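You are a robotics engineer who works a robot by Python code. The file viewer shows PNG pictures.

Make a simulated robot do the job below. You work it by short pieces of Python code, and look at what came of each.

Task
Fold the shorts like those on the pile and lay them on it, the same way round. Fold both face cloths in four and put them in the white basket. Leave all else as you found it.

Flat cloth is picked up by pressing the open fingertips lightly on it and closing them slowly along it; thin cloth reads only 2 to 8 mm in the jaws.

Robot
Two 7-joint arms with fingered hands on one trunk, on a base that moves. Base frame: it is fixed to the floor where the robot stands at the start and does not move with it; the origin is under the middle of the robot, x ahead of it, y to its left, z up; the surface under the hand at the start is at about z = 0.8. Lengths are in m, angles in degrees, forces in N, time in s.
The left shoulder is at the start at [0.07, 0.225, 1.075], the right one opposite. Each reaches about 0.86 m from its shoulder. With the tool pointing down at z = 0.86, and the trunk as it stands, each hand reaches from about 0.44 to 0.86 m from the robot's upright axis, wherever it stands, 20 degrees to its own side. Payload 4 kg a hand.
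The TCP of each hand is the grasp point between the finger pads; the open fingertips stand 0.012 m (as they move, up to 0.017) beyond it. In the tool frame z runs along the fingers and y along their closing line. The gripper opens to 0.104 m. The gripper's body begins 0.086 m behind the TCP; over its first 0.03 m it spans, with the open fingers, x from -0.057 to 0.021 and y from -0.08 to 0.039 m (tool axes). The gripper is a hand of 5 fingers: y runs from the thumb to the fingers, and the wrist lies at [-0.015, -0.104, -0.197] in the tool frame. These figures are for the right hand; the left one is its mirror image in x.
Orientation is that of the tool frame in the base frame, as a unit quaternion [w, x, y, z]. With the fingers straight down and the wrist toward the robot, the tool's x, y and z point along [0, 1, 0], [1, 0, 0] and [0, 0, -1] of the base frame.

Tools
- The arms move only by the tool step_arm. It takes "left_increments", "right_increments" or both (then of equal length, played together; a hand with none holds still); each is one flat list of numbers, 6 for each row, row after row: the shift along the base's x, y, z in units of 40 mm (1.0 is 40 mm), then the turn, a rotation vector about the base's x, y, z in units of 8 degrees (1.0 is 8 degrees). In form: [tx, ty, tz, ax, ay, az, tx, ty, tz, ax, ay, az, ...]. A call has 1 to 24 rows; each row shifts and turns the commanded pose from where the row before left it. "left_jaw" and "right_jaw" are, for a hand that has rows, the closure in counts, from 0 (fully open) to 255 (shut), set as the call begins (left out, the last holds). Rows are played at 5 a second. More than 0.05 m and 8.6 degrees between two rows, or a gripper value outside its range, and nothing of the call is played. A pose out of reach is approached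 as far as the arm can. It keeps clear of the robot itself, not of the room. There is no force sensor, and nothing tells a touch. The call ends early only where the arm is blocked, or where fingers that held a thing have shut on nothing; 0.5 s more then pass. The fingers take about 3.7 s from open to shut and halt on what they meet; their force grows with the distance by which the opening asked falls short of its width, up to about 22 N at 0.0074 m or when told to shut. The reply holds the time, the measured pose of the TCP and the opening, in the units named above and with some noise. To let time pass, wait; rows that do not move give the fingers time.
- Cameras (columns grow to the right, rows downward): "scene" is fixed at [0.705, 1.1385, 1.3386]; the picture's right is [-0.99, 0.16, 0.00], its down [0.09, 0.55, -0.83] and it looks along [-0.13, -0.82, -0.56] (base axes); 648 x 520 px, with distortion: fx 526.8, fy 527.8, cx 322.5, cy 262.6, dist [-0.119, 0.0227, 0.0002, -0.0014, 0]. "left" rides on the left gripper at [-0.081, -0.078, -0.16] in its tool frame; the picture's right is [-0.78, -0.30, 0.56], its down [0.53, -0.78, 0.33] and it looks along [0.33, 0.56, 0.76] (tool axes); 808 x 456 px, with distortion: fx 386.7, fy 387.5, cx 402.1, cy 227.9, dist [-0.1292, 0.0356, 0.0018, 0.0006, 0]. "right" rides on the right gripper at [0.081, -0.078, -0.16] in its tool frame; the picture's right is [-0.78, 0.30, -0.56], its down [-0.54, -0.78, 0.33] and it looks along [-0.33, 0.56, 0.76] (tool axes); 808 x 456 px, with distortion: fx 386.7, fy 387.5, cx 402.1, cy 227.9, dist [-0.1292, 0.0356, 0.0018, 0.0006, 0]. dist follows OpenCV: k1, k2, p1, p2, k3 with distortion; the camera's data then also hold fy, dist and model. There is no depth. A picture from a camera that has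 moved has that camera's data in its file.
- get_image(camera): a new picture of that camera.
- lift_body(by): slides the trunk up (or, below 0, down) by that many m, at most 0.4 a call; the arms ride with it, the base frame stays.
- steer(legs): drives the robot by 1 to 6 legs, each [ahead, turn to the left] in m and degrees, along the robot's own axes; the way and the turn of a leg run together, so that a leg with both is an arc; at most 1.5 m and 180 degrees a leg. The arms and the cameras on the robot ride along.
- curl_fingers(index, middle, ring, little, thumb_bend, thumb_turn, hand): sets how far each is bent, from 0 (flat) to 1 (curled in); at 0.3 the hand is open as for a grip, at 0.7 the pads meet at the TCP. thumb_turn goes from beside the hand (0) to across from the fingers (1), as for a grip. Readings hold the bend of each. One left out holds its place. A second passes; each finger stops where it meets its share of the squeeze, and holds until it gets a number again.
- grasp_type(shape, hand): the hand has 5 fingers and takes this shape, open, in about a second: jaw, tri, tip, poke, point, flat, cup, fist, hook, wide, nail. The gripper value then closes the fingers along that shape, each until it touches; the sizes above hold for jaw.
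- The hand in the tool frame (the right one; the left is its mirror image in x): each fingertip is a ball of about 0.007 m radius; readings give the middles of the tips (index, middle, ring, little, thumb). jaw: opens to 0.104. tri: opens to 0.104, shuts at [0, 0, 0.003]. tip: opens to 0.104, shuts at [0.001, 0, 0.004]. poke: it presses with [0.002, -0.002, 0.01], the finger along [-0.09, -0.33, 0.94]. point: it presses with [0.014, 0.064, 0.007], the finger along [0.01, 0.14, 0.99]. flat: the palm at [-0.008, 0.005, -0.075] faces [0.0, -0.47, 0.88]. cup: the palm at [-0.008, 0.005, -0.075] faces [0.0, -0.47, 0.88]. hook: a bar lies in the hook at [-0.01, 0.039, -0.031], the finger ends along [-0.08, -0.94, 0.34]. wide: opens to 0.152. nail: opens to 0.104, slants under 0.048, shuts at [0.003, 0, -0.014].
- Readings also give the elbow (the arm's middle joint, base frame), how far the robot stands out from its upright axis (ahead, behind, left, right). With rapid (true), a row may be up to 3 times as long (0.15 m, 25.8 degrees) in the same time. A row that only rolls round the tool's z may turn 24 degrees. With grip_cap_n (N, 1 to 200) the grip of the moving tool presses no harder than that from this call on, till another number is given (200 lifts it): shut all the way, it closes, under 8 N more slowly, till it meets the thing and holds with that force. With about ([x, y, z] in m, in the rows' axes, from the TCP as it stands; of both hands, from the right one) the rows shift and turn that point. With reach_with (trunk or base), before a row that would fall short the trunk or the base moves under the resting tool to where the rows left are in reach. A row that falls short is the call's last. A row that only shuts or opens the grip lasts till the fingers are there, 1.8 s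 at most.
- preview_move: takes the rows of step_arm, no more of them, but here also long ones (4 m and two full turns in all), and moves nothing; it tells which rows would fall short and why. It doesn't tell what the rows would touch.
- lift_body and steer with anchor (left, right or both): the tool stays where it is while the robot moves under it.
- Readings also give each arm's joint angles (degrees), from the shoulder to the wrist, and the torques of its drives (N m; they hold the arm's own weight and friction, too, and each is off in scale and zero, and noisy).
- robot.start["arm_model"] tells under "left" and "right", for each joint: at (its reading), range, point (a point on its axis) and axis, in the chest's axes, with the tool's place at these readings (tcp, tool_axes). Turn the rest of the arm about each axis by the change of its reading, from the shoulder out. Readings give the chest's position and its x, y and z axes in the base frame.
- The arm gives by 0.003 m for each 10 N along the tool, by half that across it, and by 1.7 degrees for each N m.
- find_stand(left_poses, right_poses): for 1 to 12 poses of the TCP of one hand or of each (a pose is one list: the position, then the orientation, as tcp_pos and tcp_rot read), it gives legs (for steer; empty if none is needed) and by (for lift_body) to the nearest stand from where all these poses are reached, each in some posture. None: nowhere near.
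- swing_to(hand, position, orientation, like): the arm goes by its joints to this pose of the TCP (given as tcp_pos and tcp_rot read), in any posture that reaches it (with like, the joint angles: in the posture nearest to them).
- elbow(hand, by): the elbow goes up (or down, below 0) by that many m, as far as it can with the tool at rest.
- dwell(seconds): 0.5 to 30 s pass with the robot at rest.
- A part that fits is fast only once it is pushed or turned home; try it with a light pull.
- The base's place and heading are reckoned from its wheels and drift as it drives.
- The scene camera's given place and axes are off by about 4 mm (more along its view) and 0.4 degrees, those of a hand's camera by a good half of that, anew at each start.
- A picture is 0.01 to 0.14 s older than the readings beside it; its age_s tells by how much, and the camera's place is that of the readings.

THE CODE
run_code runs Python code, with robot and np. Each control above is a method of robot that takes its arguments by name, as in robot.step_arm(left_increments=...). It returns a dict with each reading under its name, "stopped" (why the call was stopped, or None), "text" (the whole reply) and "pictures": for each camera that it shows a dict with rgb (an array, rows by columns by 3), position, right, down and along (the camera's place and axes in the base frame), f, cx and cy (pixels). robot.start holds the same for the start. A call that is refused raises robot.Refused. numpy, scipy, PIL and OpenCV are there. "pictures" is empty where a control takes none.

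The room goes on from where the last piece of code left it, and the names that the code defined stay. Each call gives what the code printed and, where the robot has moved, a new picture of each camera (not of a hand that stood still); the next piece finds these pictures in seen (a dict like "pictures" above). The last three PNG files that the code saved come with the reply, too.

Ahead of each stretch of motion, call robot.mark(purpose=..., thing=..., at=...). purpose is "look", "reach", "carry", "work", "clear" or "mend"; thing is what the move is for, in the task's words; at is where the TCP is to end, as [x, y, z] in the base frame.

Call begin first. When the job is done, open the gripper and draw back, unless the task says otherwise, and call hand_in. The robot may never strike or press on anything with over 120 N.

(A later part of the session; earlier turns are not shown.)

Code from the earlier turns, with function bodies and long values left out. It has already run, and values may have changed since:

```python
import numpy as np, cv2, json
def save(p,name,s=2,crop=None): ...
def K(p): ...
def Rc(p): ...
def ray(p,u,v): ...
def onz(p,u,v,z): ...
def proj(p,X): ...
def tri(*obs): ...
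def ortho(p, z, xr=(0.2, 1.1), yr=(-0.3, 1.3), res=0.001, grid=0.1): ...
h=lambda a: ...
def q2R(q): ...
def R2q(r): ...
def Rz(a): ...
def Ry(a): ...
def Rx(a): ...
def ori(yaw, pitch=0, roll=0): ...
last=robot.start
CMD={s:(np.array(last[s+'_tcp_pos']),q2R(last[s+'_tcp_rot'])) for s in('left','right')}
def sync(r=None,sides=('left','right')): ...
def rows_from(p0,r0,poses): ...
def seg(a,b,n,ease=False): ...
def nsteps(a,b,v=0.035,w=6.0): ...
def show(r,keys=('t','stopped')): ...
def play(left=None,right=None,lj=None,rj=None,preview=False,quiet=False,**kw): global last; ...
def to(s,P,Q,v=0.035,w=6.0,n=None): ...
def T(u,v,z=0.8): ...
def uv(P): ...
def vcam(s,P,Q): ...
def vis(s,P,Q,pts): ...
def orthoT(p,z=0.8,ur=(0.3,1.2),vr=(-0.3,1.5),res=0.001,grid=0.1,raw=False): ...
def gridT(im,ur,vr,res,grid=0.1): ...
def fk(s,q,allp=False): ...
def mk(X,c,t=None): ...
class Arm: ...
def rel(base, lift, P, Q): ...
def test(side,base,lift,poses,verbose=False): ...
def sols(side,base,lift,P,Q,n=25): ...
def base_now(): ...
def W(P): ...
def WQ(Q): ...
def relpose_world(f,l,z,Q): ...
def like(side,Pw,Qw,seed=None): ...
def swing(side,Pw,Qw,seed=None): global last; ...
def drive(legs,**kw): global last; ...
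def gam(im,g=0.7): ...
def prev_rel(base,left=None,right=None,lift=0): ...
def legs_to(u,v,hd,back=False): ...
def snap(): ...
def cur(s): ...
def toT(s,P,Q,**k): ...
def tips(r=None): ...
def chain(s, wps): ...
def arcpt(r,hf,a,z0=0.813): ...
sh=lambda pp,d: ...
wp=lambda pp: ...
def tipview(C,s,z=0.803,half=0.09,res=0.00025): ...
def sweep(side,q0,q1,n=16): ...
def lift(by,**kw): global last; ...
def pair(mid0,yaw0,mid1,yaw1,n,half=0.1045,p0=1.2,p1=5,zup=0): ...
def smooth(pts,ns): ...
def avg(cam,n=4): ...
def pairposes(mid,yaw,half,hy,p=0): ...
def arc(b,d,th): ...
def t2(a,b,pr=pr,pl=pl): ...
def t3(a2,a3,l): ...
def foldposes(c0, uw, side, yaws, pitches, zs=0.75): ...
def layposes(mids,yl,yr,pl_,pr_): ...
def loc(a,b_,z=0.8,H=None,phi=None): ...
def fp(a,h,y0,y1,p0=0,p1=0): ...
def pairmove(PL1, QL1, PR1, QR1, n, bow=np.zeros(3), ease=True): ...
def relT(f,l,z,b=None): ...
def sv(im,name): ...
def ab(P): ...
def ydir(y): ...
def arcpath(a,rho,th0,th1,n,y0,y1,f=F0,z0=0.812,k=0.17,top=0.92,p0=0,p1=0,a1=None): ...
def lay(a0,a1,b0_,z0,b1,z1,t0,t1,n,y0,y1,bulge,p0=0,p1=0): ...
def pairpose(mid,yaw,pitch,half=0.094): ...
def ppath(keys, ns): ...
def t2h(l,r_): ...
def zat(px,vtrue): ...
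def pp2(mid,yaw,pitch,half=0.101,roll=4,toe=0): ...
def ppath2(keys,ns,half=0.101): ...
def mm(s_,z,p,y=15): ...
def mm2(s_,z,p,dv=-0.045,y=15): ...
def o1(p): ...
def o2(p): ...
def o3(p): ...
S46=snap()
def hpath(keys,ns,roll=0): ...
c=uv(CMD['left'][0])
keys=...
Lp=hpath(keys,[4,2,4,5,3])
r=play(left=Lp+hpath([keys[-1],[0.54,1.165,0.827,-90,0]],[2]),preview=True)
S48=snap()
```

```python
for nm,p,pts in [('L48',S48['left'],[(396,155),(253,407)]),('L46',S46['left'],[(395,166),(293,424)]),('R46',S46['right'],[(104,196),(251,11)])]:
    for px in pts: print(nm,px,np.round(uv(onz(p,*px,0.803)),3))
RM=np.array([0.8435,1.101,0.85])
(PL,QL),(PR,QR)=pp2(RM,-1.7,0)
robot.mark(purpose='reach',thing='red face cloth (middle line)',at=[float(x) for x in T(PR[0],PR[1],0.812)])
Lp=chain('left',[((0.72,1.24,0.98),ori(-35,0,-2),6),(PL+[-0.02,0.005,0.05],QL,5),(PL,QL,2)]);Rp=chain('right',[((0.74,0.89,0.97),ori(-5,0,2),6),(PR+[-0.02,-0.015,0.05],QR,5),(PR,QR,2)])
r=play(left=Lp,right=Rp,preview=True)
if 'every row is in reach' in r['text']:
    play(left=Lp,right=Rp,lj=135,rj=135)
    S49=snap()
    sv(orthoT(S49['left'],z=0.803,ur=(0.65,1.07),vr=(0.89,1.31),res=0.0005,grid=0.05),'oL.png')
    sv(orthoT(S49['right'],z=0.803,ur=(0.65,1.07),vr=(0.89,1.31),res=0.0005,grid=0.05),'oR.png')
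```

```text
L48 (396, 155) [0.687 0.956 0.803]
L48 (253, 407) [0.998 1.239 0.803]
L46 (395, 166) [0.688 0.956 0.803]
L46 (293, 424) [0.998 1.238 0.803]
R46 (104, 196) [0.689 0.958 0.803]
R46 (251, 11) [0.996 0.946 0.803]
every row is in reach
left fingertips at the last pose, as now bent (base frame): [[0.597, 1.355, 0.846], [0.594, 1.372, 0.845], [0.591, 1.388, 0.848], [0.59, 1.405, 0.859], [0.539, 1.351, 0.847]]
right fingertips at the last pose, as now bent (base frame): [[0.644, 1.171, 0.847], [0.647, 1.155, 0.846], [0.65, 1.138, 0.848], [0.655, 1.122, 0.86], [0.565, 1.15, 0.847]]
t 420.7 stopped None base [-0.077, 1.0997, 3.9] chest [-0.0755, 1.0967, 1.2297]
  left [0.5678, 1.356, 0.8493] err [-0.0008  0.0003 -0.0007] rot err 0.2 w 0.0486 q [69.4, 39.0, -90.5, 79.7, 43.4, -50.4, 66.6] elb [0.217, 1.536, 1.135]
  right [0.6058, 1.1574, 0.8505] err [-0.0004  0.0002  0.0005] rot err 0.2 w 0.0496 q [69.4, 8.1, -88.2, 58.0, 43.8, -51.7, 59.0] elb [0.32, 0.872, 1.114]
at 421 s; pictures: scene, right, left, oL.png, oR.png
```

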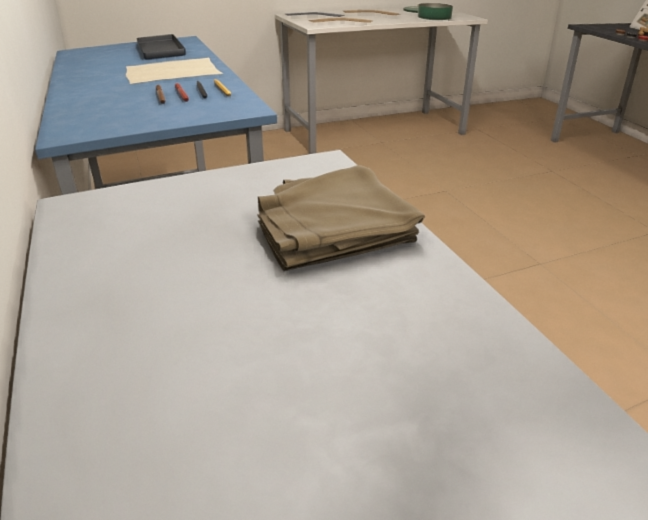

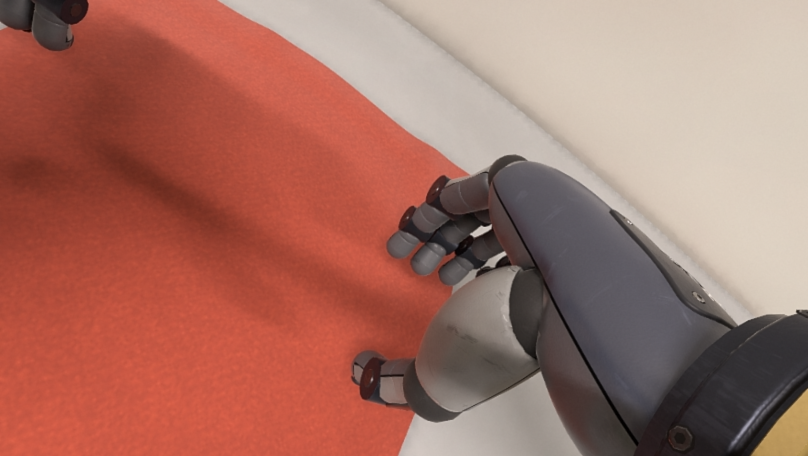

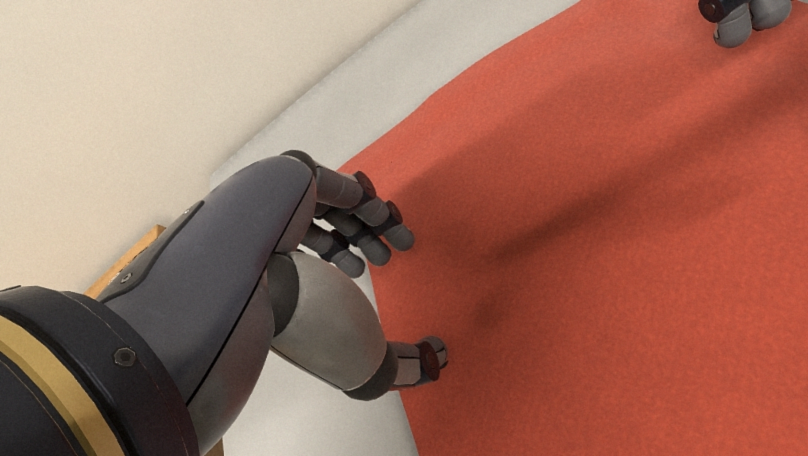

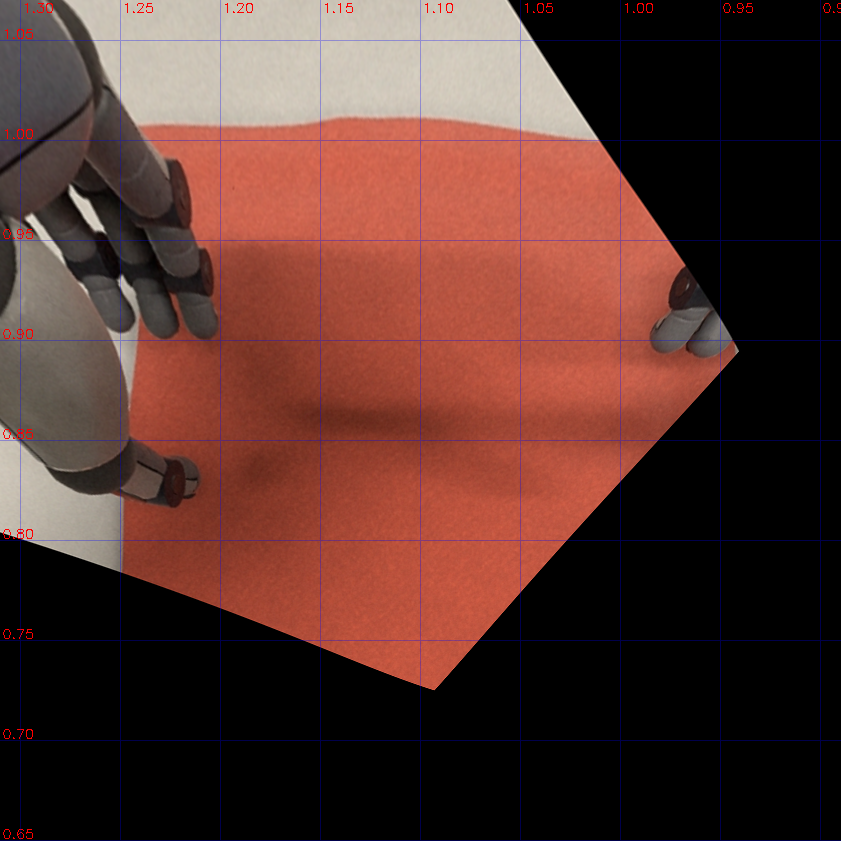

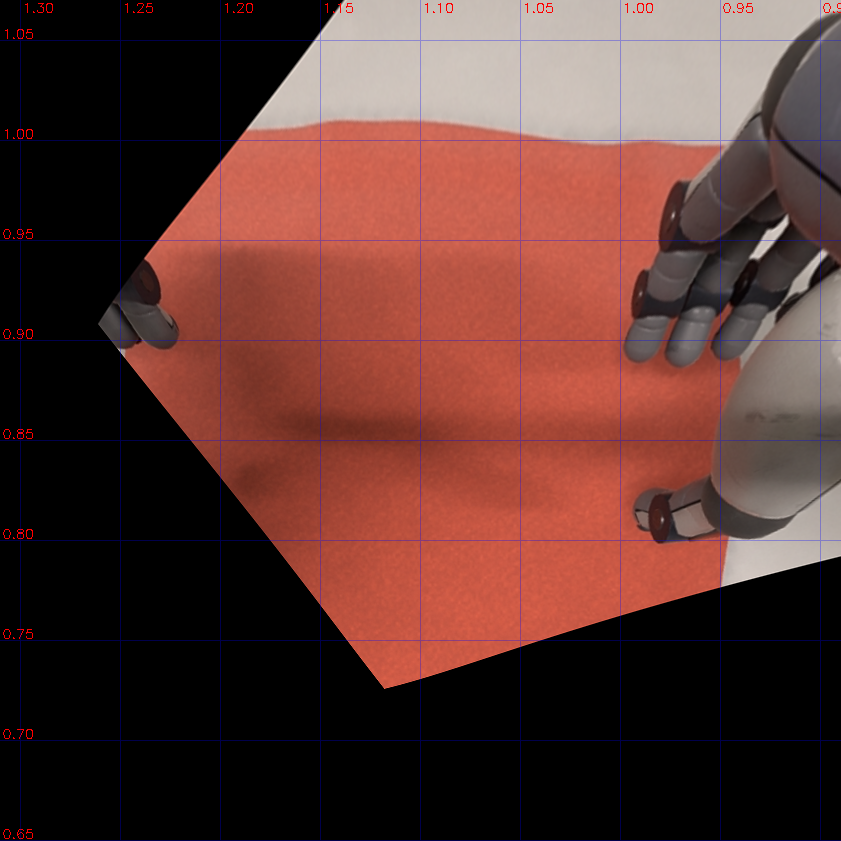

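```python
RM=np.array([0.846,1.095,0.8115])
(PL,QL),(PR,QR)=pp2(RM,-1.9,0)
play(left=chain('left',[(PL+[0,0,0.012],QL,3),(PL,QL,3)]),right=chain('right',[(PR+[0,0,0.012],QR,3),(PR,QR,3)]))
eL=last['left_tcp_pos'][2]-RM[2];eR=last['right_tcp_pos'][2]-RM[2]
print(eL,eR)
if min(eL,eR)>0.0012:
    robot.mark(purpose='work',thing='red face cloth (first fold)',at=[float(x) for x in T(*PR)])
    play(left=[CMD['left']]*10,right=[CMD['right']]*10,lj=255,rj=255)
    print(last['left_fingertips'],last['right_fingertips'])
    play(left=chain('left',[(PL+[0,0,0.012],QL,3),(PL+[0,0,0.06],QL,4)]),right=chain('right',[(PR+[0,0,0.012],QR,3),(PR+[0,0,0.06],QR,4)]))
    print(last['left_fingertips'],last['right_fingertips'])
S50=snap()
```

```text
t 422.4 stopped None base [-0.0769, 1.0997, 3.9] chest [-0.0759, 1.0968, 1.2302]
  left [0.5723, 1.3509, 0.8131] err [-0.0004  0.0005  0.0016] rot err 0.2 w 0.0486 q [65.8, 35.7, -90.6, 74.1, 40.4, -46.8, 67.4] elb [0.221, 1.52, 1.115]
  right [0.6097, 1.1528, 0.8145] err [0.0002 0.001  0.003 ] rot err 0.4 w 0.0496 q [66.9, 6.2, -90.4, 51.8, 43.3, -46.1, 58.5] elb [0.315, 0.8831, 1.101]
0.0016000000000000458 0.0030000000000000027
t 426.9 stopped None base [-0.0769, 1.0997, 3.9] chest [-0.0768, 1.0968, 1.2301]
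  left [0.5718, 1.35, 0.8141] err [-0.0009 -0.0004  0.0026] rot err 0.1 w 0.0 q [65.9, 35.7, -90.5, 74.1, 40.6, -46.8, 67.3] elb [0.221, 1.52, 1.116]
  right [0.6091, 1.1538, 0.8172] err [-0.0004  0.002   0.0057] rot err 0.6 w 0.0 q [67.1, 6.3, -90.2, 52.0, 43.7, -46.2, 58.3] elb [0.315, 0.883, 1.102]
[[-0.0074, 0.0044, 0.0035], [0.0117, 0.0034, 0.0031], [0.0269, -0.0006, 0.0008], [0.043, 0.0018, -0.0124], [-0.0016, -0.0108, 0.0038]] [[0.0068, 0.0024, 0.0032], [-0.0123, 0.004, 0.0047], [-0.0278, -0.0016, -0.0004], [-0.0427, 0.002, -0.0122], [0.0003, -0.0151, 0.0039]]
t 428.8 stopped None base [-0.077, 1.0997, 3.9] chest [-0.0751, 1.0971, 1.229]
  left [0.5717, 1.3512, 0.8715] err [-0.001   0.0008  0.    ] rot err 0.0 w 0.0 q [71.5, 39.1, -89.8, 81.2, 45.1, -53.0, 65.8] elb [0.22, 1.536, 1.144]
  right [0.6089, 1.1527, 0.8721] err [-0.0006  0.0009  0.0006] rot err 0.3 w 0.0 q [71.3, 9.7, -87.6, 60.6, 45.3, -53.7, 58.4] elb [0.324, 0.864, 1.125]
[[-0.0072, 0.0041, 0.0049], [0.0117, 0.0034, 0.0031], [0.0269, -0.0006, 0.0008], [0.043, 0.0018, -0.0124], [-0.002, -0.0092, 0.0034]] [[0.0068, 0.0024, 0.0032], [-0.0123, 0.004, 0.0047], [-0.0278, -0.0016, -0.0004], [-0.0427, 0.002, -0.0122], [-0.0001, -0.0142, 0.0045]]
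at 429 s; pictures: scene, right, left
```

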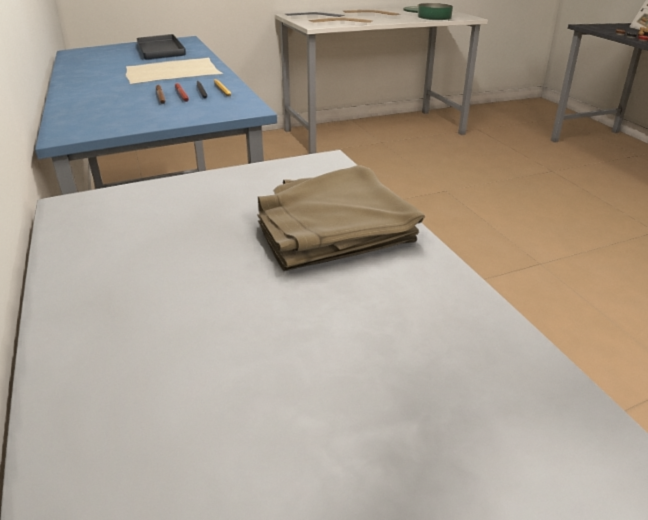

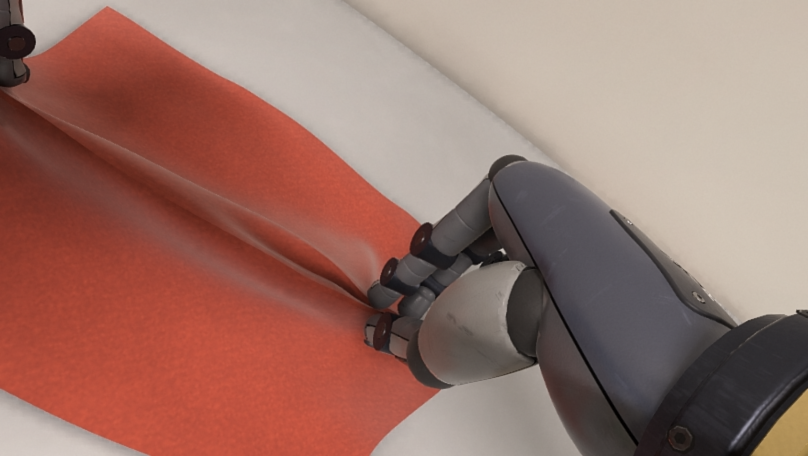

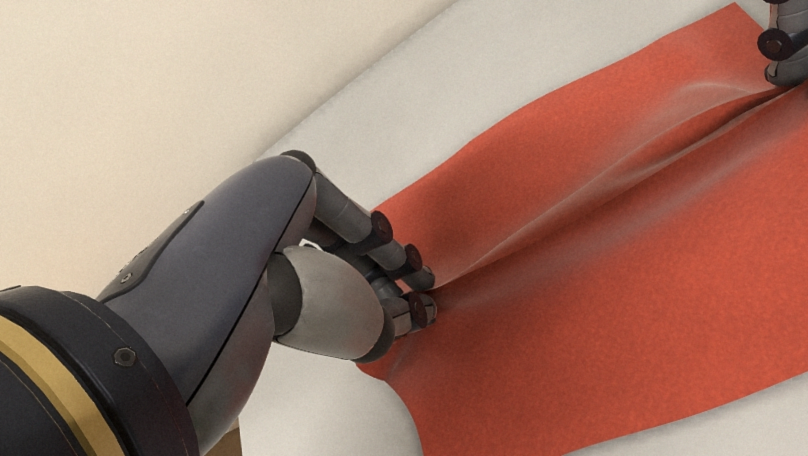

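```python
robot.mark(purpose='carry',thing='red face cloth (lay it down halved)',at=[float(x) for x in T(0.80,0.79,0.824)])
keys=[[0.846,1.095,0.8715,-1.9,0],[0.843,1.085,0.975,-1.9,0],[0.78,0.98,1.02,-1,0],[0.67,0.905,1.01,0,0],[0.62,0.895,0.968,0,0],[0.645,0.895,0.932,0,0],[0.72,0.895,0.87,0,-2],[0.785,0.895,0.83,0,-3],[0.80,0.895,0.824,0,-3]]
Lp,Rp=ppath2(keys,[5,5,5,3,2,4,4,2])
r=play(left=Lp[1::2],right=Rp[1::2],preview=True)
if 'every row is in reach' in r['text']:
    play(left=Lp[:18],right=Rp[:18])
    print(last['left_fingertips'],last['right_fingertips'])
    S51=snap()
```

```text
every row is in reach
left fingertips at the last pose, as now bent (base frame): [[0.572, 1.138, 0.819], [0.567, 1.156, 0.82], [0.56, 1.171, 0.821], [0.56, 1.188, 0.833], [0.557, 1.141, 0.822]]
right fingertips at the last pose, as now bent (base frame): [[0.611, 0.954, 0.821], [0.617, 0.937, 0.819], [0.615, 0.92, 0.823], [0.622, 0.907, 0.833], [0.597, 0.945, 0.821]]
t 432.9 stopped None base [-0.0769, 1.0997, 3.9] chest [-0.0747, 1.0969, 1.2293]
  left [0.3908, 1.1062, 0.9677] err [-0.0009  0.0003 -0.0003] rot err 0.3 w 0.0 q [80.1, 16.4, -92.8, 115.1, 42.7, -96.4, 106.7] elb [0.29, 1.422, 1.173]
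  right [0.4353, 0.9081, 0.9683] err [ 0.0003 -0.0005  0.0003] rot err 0.2 w 0.0 q [72.4, 66.2, -82.8, 124.2, 50.3, -61.4, 59.2] elb [0.176, 0.594, 1.186]
[[-0.0072, 0.0041, 0.0049], [0.0117, 0.0034, 0.0031], [0.0269, -0.0006, 0.0008], [0.043, 0.0018, -0.0124], [-0.002, -0.0092, 0.0034]] [[0.0068, 0.0024, 0.0032], [-0.0123, 0.004, 0.0047], [-0.0278, -0.0016, -0.0004], [-0.0427, 0.002, -0.0122], [-0.0001, -0.0142, 0.0045]]
at 433 s; pictures: scene, right, left
```

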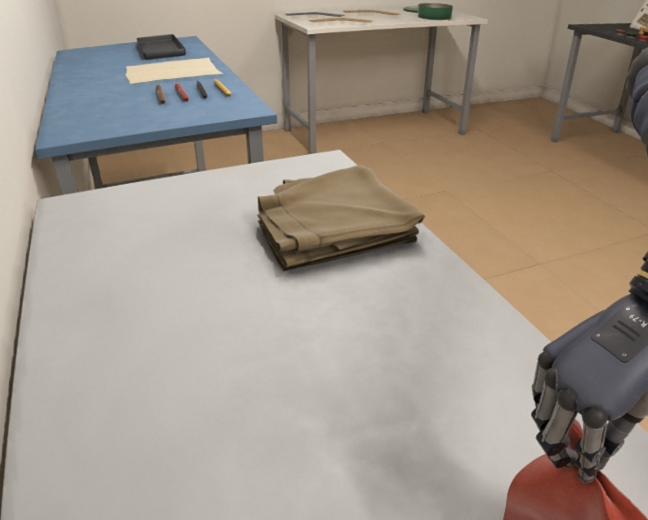

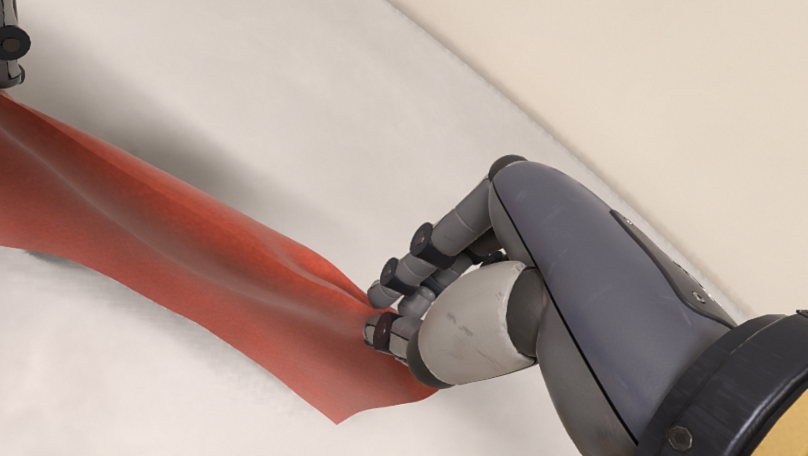

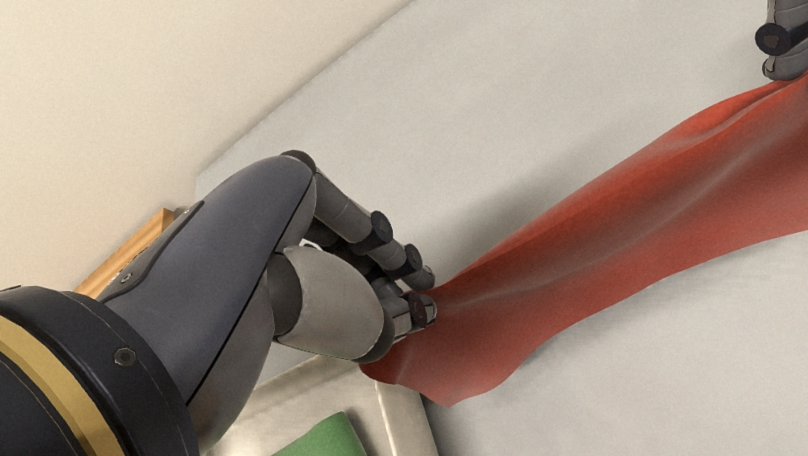

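```python
keys=[[0.62,0.895,0.968,0,0],[0.64,0.895,0.938,0,0],[0.72,0.895,0.878,0,-2],[0.795,0.895,0.832,0,-3],[0.812,0.895,0.824,0,-3]]
Lp,Rp=ppath2(keys,[2,4,5,2])
r=play(left=Lp,right=Rp,preview=True)
print(test('left',base_now(),0.155,[((0.755,0.895,0.815),ori(-90,0))]))
if 'every row is in reach' in r['text']:
    play(left=Lp,right=Rp)
    robot.mark(purpose='clear',thing='red face cloth',at=[float(x) for x in T(0.72,0.79,1.0)])
    play(left=[CMD['left']]*8,right=[CMD['right']]*8,lj=130,rj=130)
    Lp,Rp=ppath2([keys[-1],[0.815,0.895,0.865,0,-2],[0.785,0.895,0.93,0,0],[0.70,0.895,1.0,0,0]],[3,3,3])
    play(left=Lp,right=Rp)
    S52=snap()
    sv(orthoT(S52['left'],z=0.807,ur=(0.58,0.96),vr=(0.68,1.13),res=0.0005,grid=0.05),'oL.png')
    sv(orthoT(S52['right'],z=0.807,ur=(0.58,0.96),vr=(0.68,1.13),res=0.0005,grid=0.05),'oR.png')
```

```text
every row is in reach
left fingertips at the last pose, as now bent (base frame): [[0.584, 1.14, 0.819], [0.579, 1.158, 0.82], [0.572, 1.173, 0.821], [0.572, 1.19, 0.833], [0.569, 1.143, 0.822]]
right fingertips at the last pose, as now bent (base frame): [[0.623, 0.957, 0.821], [0.628, 0.939, 0.819], [0.627, 0.922, 0.823], [0.634, 0.909, 0.833], [0.608, 0.947, 0.821]]
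15.5
t 438.2 stopped None base [-0.0769, 1.0997, 3.9] chest [-0.0749, 1.0969, 1.2291]
  left [0.5782, 1.1472, 0.824] err [-0.001   0.0001  0.    ] rot err 0.3 w 0.0 q [70.5, 8.8, -96.1, 62.8, 42.0, -59.6, 80.8] elb [0.286, 1.379, 1.117]
  right [0.6223, 0.95, 0.8247] err [-0.0003  0.0002  0.0007] rot err 0.2 w 0.0 q [67.1, 32.2, -86.7, 64.0, 60.1, -41.9, 35.4] elb [0.289, 0.738, 1.118]
t 440.7 stopped None base [-0.0769, 1.0997, 3.9] chest [-0.0749, 1.0969, 1.229]
  left [0.5783, 1.1472, 0.8239] err [-0.0009  0.0001 -0.0001] rot err 0.3 w 0.0507 q [70.5, 8.8, -96.1, 62.7, 42.0, -59.6, 80.9] elb [0.286, 1.379, 1.117]
  right [0.6223, 0.95, 0.8242] err [-0.0003  0.0002  0.0002] rot err 0.2 w 0.0517 q [67.1, 32.2, -86.7, 64.0, 60.0, -41.8, 35.5] elb [0.288, 0.738, 1.117]
t 443.7 stopped None base [-0.077, 1.0997, 3.9] chest [-0.0745, 1.097, 1.2301]
  left [0.4686, 1.1226, 1.0002] err [-0.0012 -0.0005  0.0002] rot err 0.1 w 0.0507 q [85.4, 17.8, -90.7, 102.7, 48.1, -88.1, 95.7] elb [0.2921, 1.431, 1.204]
  right [0.5117, 0.926, 1.001] err [-0.0015  0.0002  0.001 ] rot err 0.2 w 0.0517 q [80.4, 56.1, -83.8, 108.7, 58.9, -61.9, 51.8] elb [0.226, 0.629, 1.199]
at 444 s; pictures: scene, right, left, oL.png, oR.png
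```

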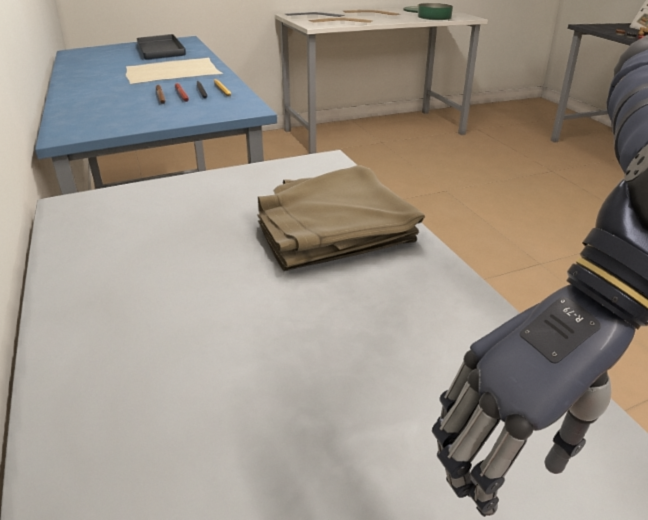

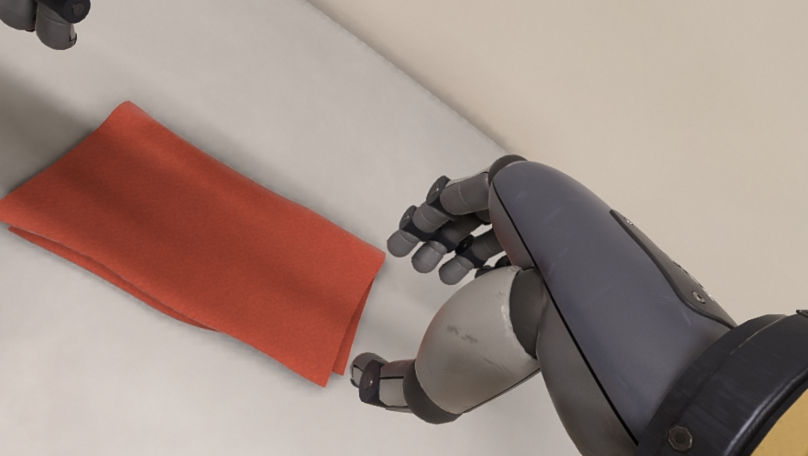

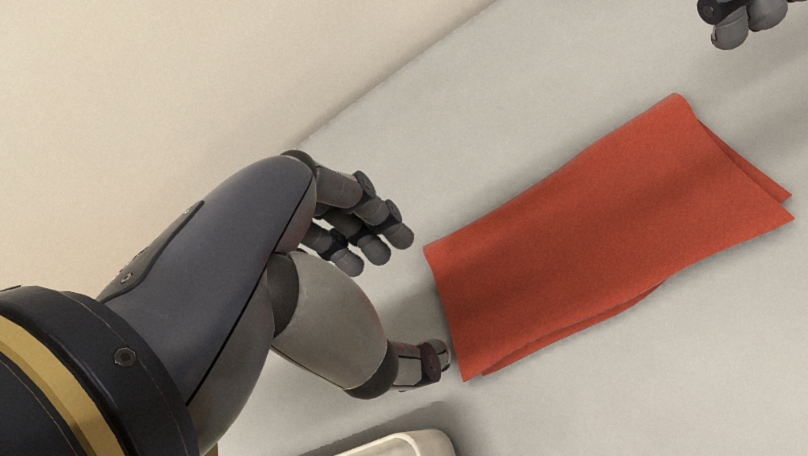

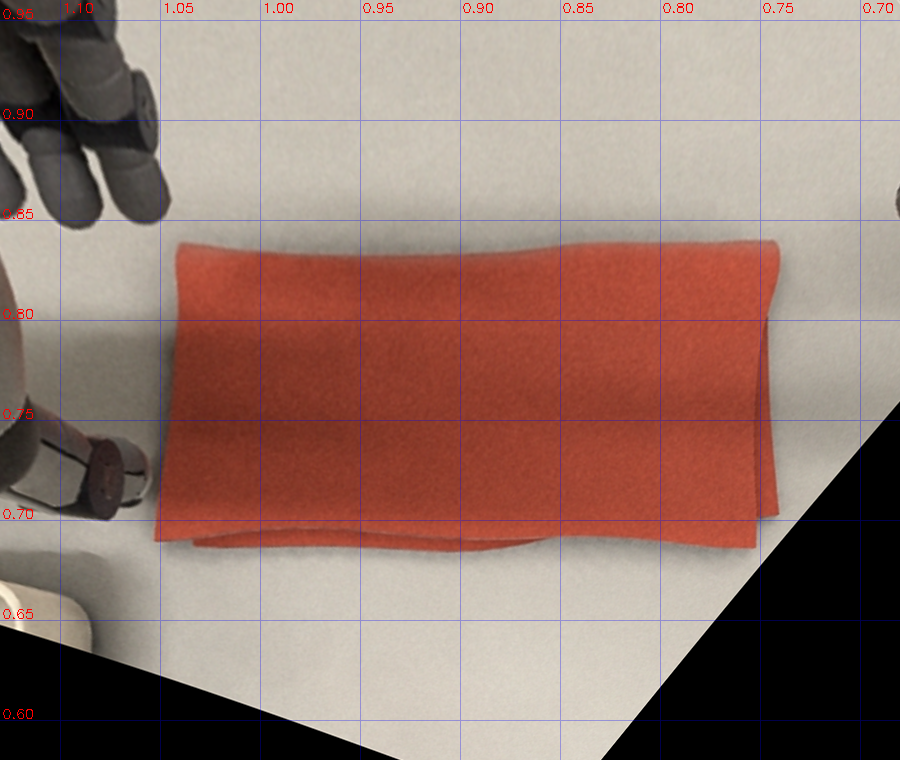

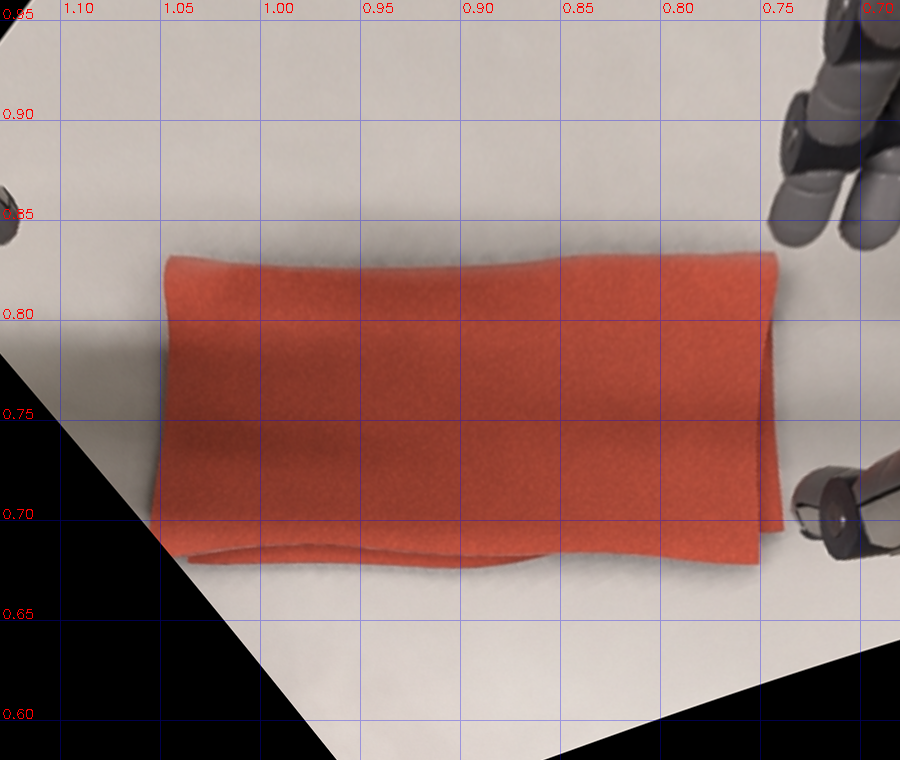

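```python
PG=np.array([0.765,0.900,0.0]);QG=ori(-90,0,0)
robot.mark(purpose='reach',thing='red face cloth (middle, for the second fold)',at=[float(x) for x in T(PG[0],PG[1],0.815)])
Lp=chain('left',[(PG+[-0.03,0.05,0.94],ori(-55,0),8),(PG+[0,0,0.85],QG,5)])
Rp=chain('right',[(relT(0.48,-0.33,1.02),ori(base_now()[2],0),7)])
r=play(left=Lp+[(W(PG+[0,0,0.813]),WQ(QG))],right=Rp,preview=True)
if 'every row is in reach' in r['text']:
    play(left=Lp,right=Rp,lj=95)
    S53=snap()
    sv(tipview(S53,'left',0.807,half=0.17,res=0.0004),'tv.png')
```

```text
every row is in reach
left fingertips at the last pose, as now bent (base frame): [[0.554, 1.01, 0.809], [0.571, 1.013, 0.809], [0.588, 1.017, 0.813], [0.602, 1.019, 0.825], [0.546, 1.075, 0.81]]
right fingertips at the last pose, as now bent (base frame): [[0.456, 0.812, 1.017], [0.458, 0.795, 1.017], [0.459, 0.778, 1.021], [0.462, 0.763, 1.033], [0.39, 0.801, 1.018]]
t 447.4 stopped None base [-0.077, 1.0997, 3.9] chest [-0.0749, 1.0969, 1.2298]
  left [0.5538, 1.0439, 0.8493] err [-0.0001  0.0006 -0.0007] rot err 0.4 w 0.0632 q [69.6, -2.9, -83.7, 36.4, 102.1, -52.3, -54.9] elb [0.289, 1.312, 1.117]
  right [0.4236, 0.8027, 1.0207] err [-0.0007 -0.0004  0.0007] rot err 0.2 w 0.0517 q [79.5, 81.4, -81.1, 126.4, 59.8, -64.5, 51.5] elb [0.101, 0.56, 1.22]
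at 447 s; pictures: scene, right, left, tv.png
```

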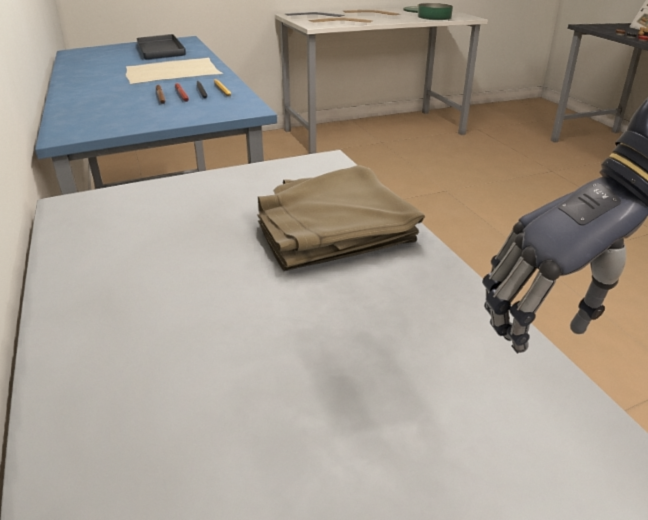

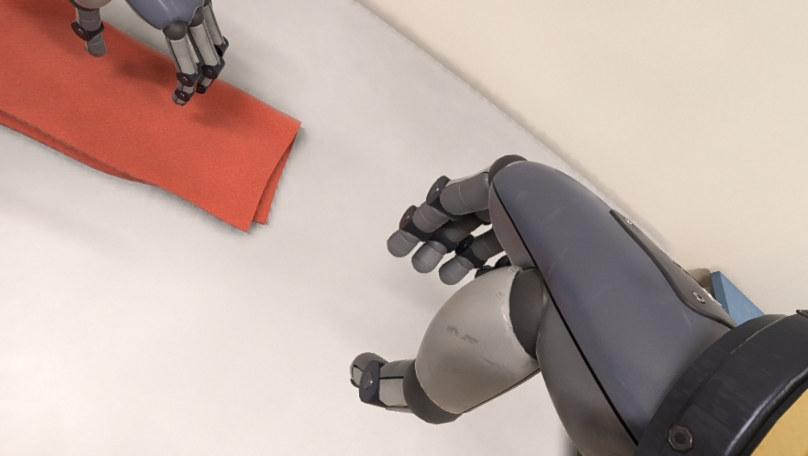

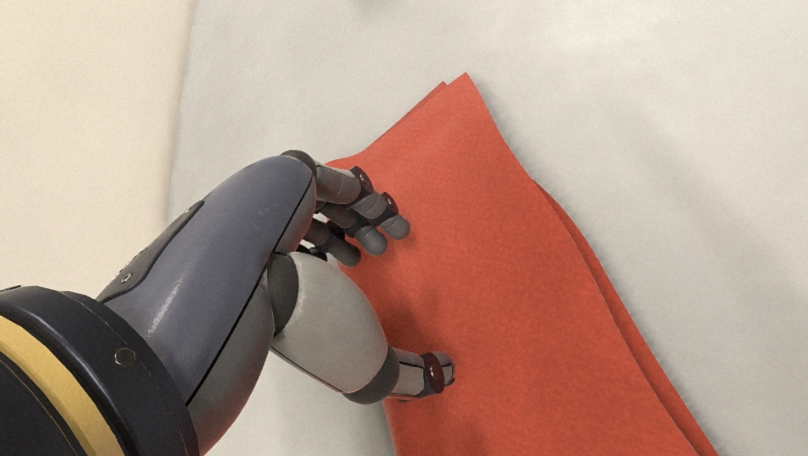

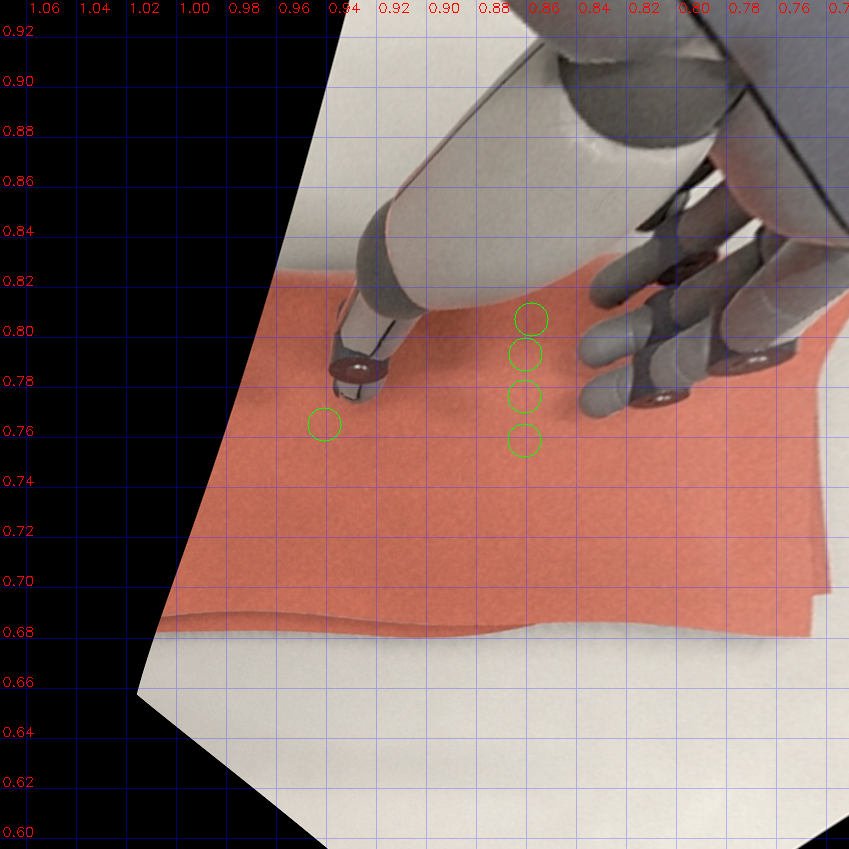

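```python
import inspect
PG=np.array([0.762,0.900,0.0])
PGz=PG+[0,0,0.8135]
robot.mark(purpose='reach',thing='red face cloth',at=[float(x) for x in T(*PGz)])
r=play(left=chain('left',[(PGz+[0,0,0.012],QG,3),(PGz,QG,3)]))
print(uv(last['left_tcp_pos']), 'z err', last['left_tcp_pos'][2]-PGz[2])
S=snap()
sv(tipview(S,'left',z=0.806,half=0.17,res=0.0004),'a.png')
```

```text
t 449.1 stopped None base [-0.0769, 1.0997, 3.9] chest [-0.0758, 1.0969, 1.2299]
  left [0.5507, 1.0416, 0.816] err [-0.0003 -0.001   0.0025] rot err 0.6 w 0.0639 q [66.3, -6.2, -81.9, 29.3, 102.2, -51.1, -60.8] elb [0.282, 1.292, 1.101]
  right [0.4232, 0.8027, 1.0209] err [-0.0011 -0.0004  0.0009] rot err 0.1 w 0.0517 q [79.5, 81.3, -81.2, 126.3, 59.8, -64.4, 51.5] elb [0.102, 0.56, 1.22]
[0.7615 0.899  0.816 ] z err 0.0024999999999999467
at 449 s; pictures: scene, left, a.png
```

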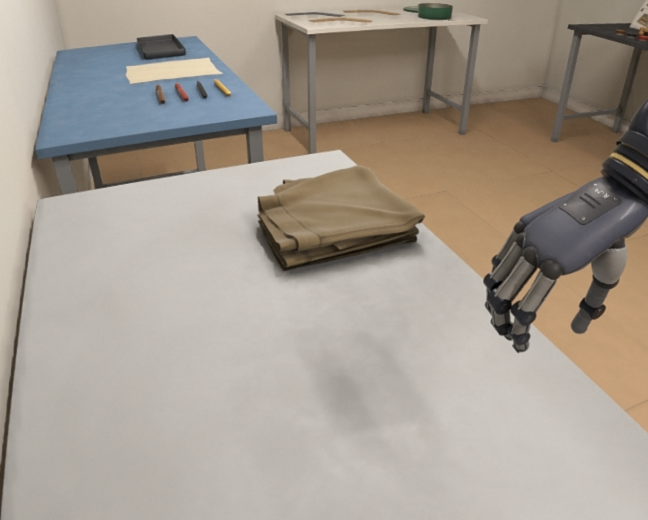

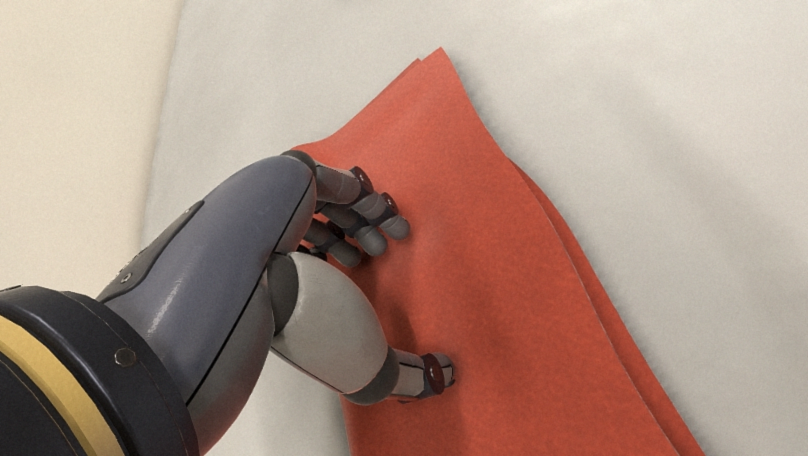

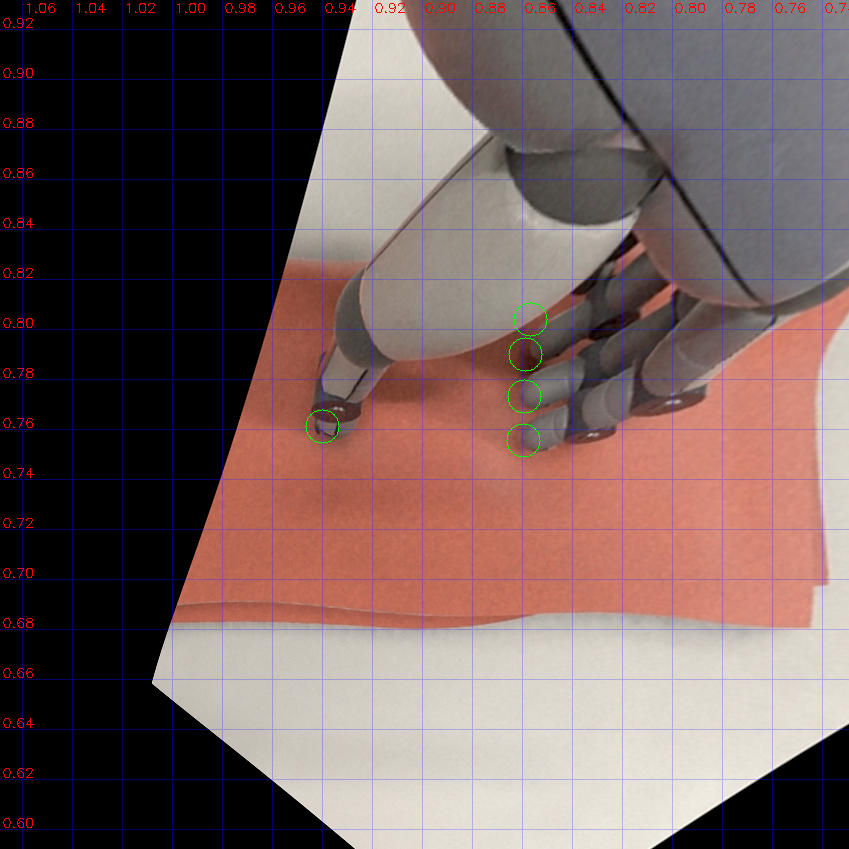

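```python
robot.mark(purpose='work',thing='red face cloth',at=[float(x) for x in T(*PGz)])
r=play(left=[CMD['left']]*12,lj=255)
print(last['left_width'], last['left_fingertips'])
S=snap()
sv(tipview(S,'left',z=0.806,half=0.17,res=0.0004),'a.png')
```

```text
t 454.5 stopped None base [-0.077, 1.0997, 3.9] chest [-0.0762, 1.0969, 1.2298]
  left [0.55, 1.041, 0.8169] err [-0.001  -0.0016  0.0034] rot err 0.5 w 0.0 q [66.4, -6.2, -82.0, 29.4, 102.1, -51.2, -60.7] elb [0.282, 1.292, 1.102]
  right [0.4228, 0.8026, 1.0211] err [-0.0015 -0.0005  0.0011] rot err 0.1 w 0.0517 q [79.5, 81.3, -81.1, 126.3, 59.8, -64.4, 51.5] elb [0.102, 0.56, 1.22]
0.0 [[-0.0063, 0.0035, 0.0044], [0.0131, 0.0037, 0.0051], [0.0284, 0.0012, 0.0011], [0.0435, 0.0009, -0.0123], [0.0012, -0.0175, 0.0038]]
at 455 s; pictures: scene, left, a.png
```

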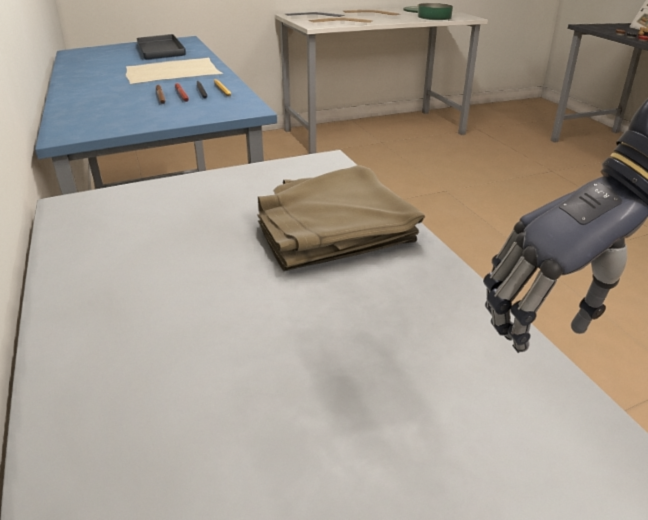

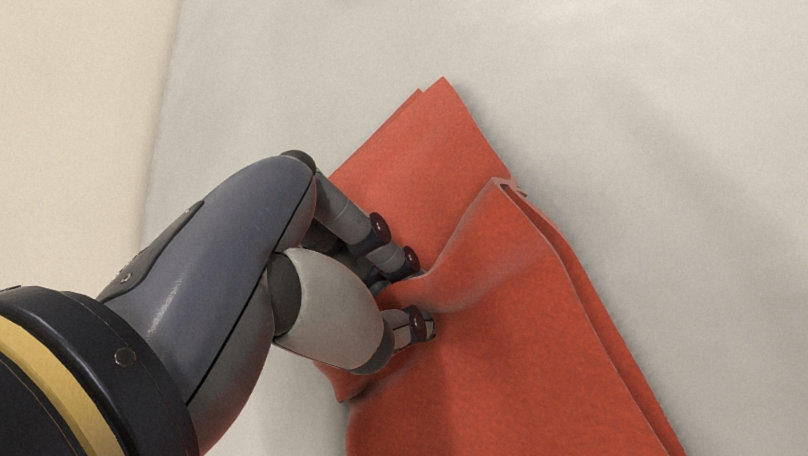

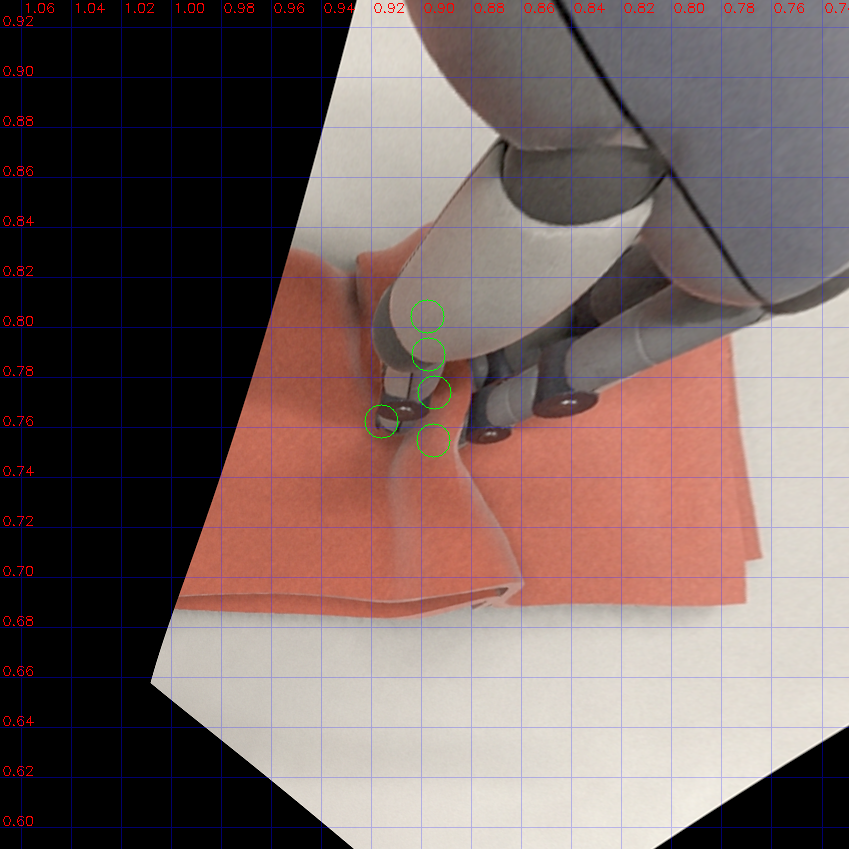

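```python
robot.mark(purpose='carry',thing='red face cloth',at=[float(x) for x in T(0.74,0.93,1.0)])
r=play(left=chain('left',[(PGz+[0,0,0.012],QG,3),(PGz+[0,0,0.08],QG,5),(PGz+[-0.005,0.005,0.18],QG,6)]))
print(last['left_width'], last['left_fingertips'])
S=snap()
save(S['left'],'a.png',1.5)
save(S['right'],'b.png',1.5)
```

```text
t 457.8 stopped None base [-0.0769, 1.0997, 3.9] chest [-0.075, 1.0969, 1.2299]
  left [0.5447, 1.0461, 0.9929] err [-0.0003 -0.0003 -0.0006] rot err 0.0 w 0.0 q [82.6, 5.1, -83.3, 55.0, 102.2, -60.1, -37.8] elb [0.305, 1.359, 1.19]
  right [0.4238, 0.8026, 1.0206] err [-0.0005 -0.0005  0.0006] rot err 0.2 w 0.0517 q [79.5, 81.3, -81.1, 126.3, 59.8, -64.4, 51.5] elb [0.102, 0.56, 1.22]
0.0 [[-0.0063, 0.0035, 0.0044], [0.0138, 0.0031, 0.0052], [0.0284, 0.0012, 0.0011], [0.0435, 0.0009, -0.0123], [0.0021, -0.0172, 0.0045]]
at 458 s; pictures: scene, left, a.png, b.png
```

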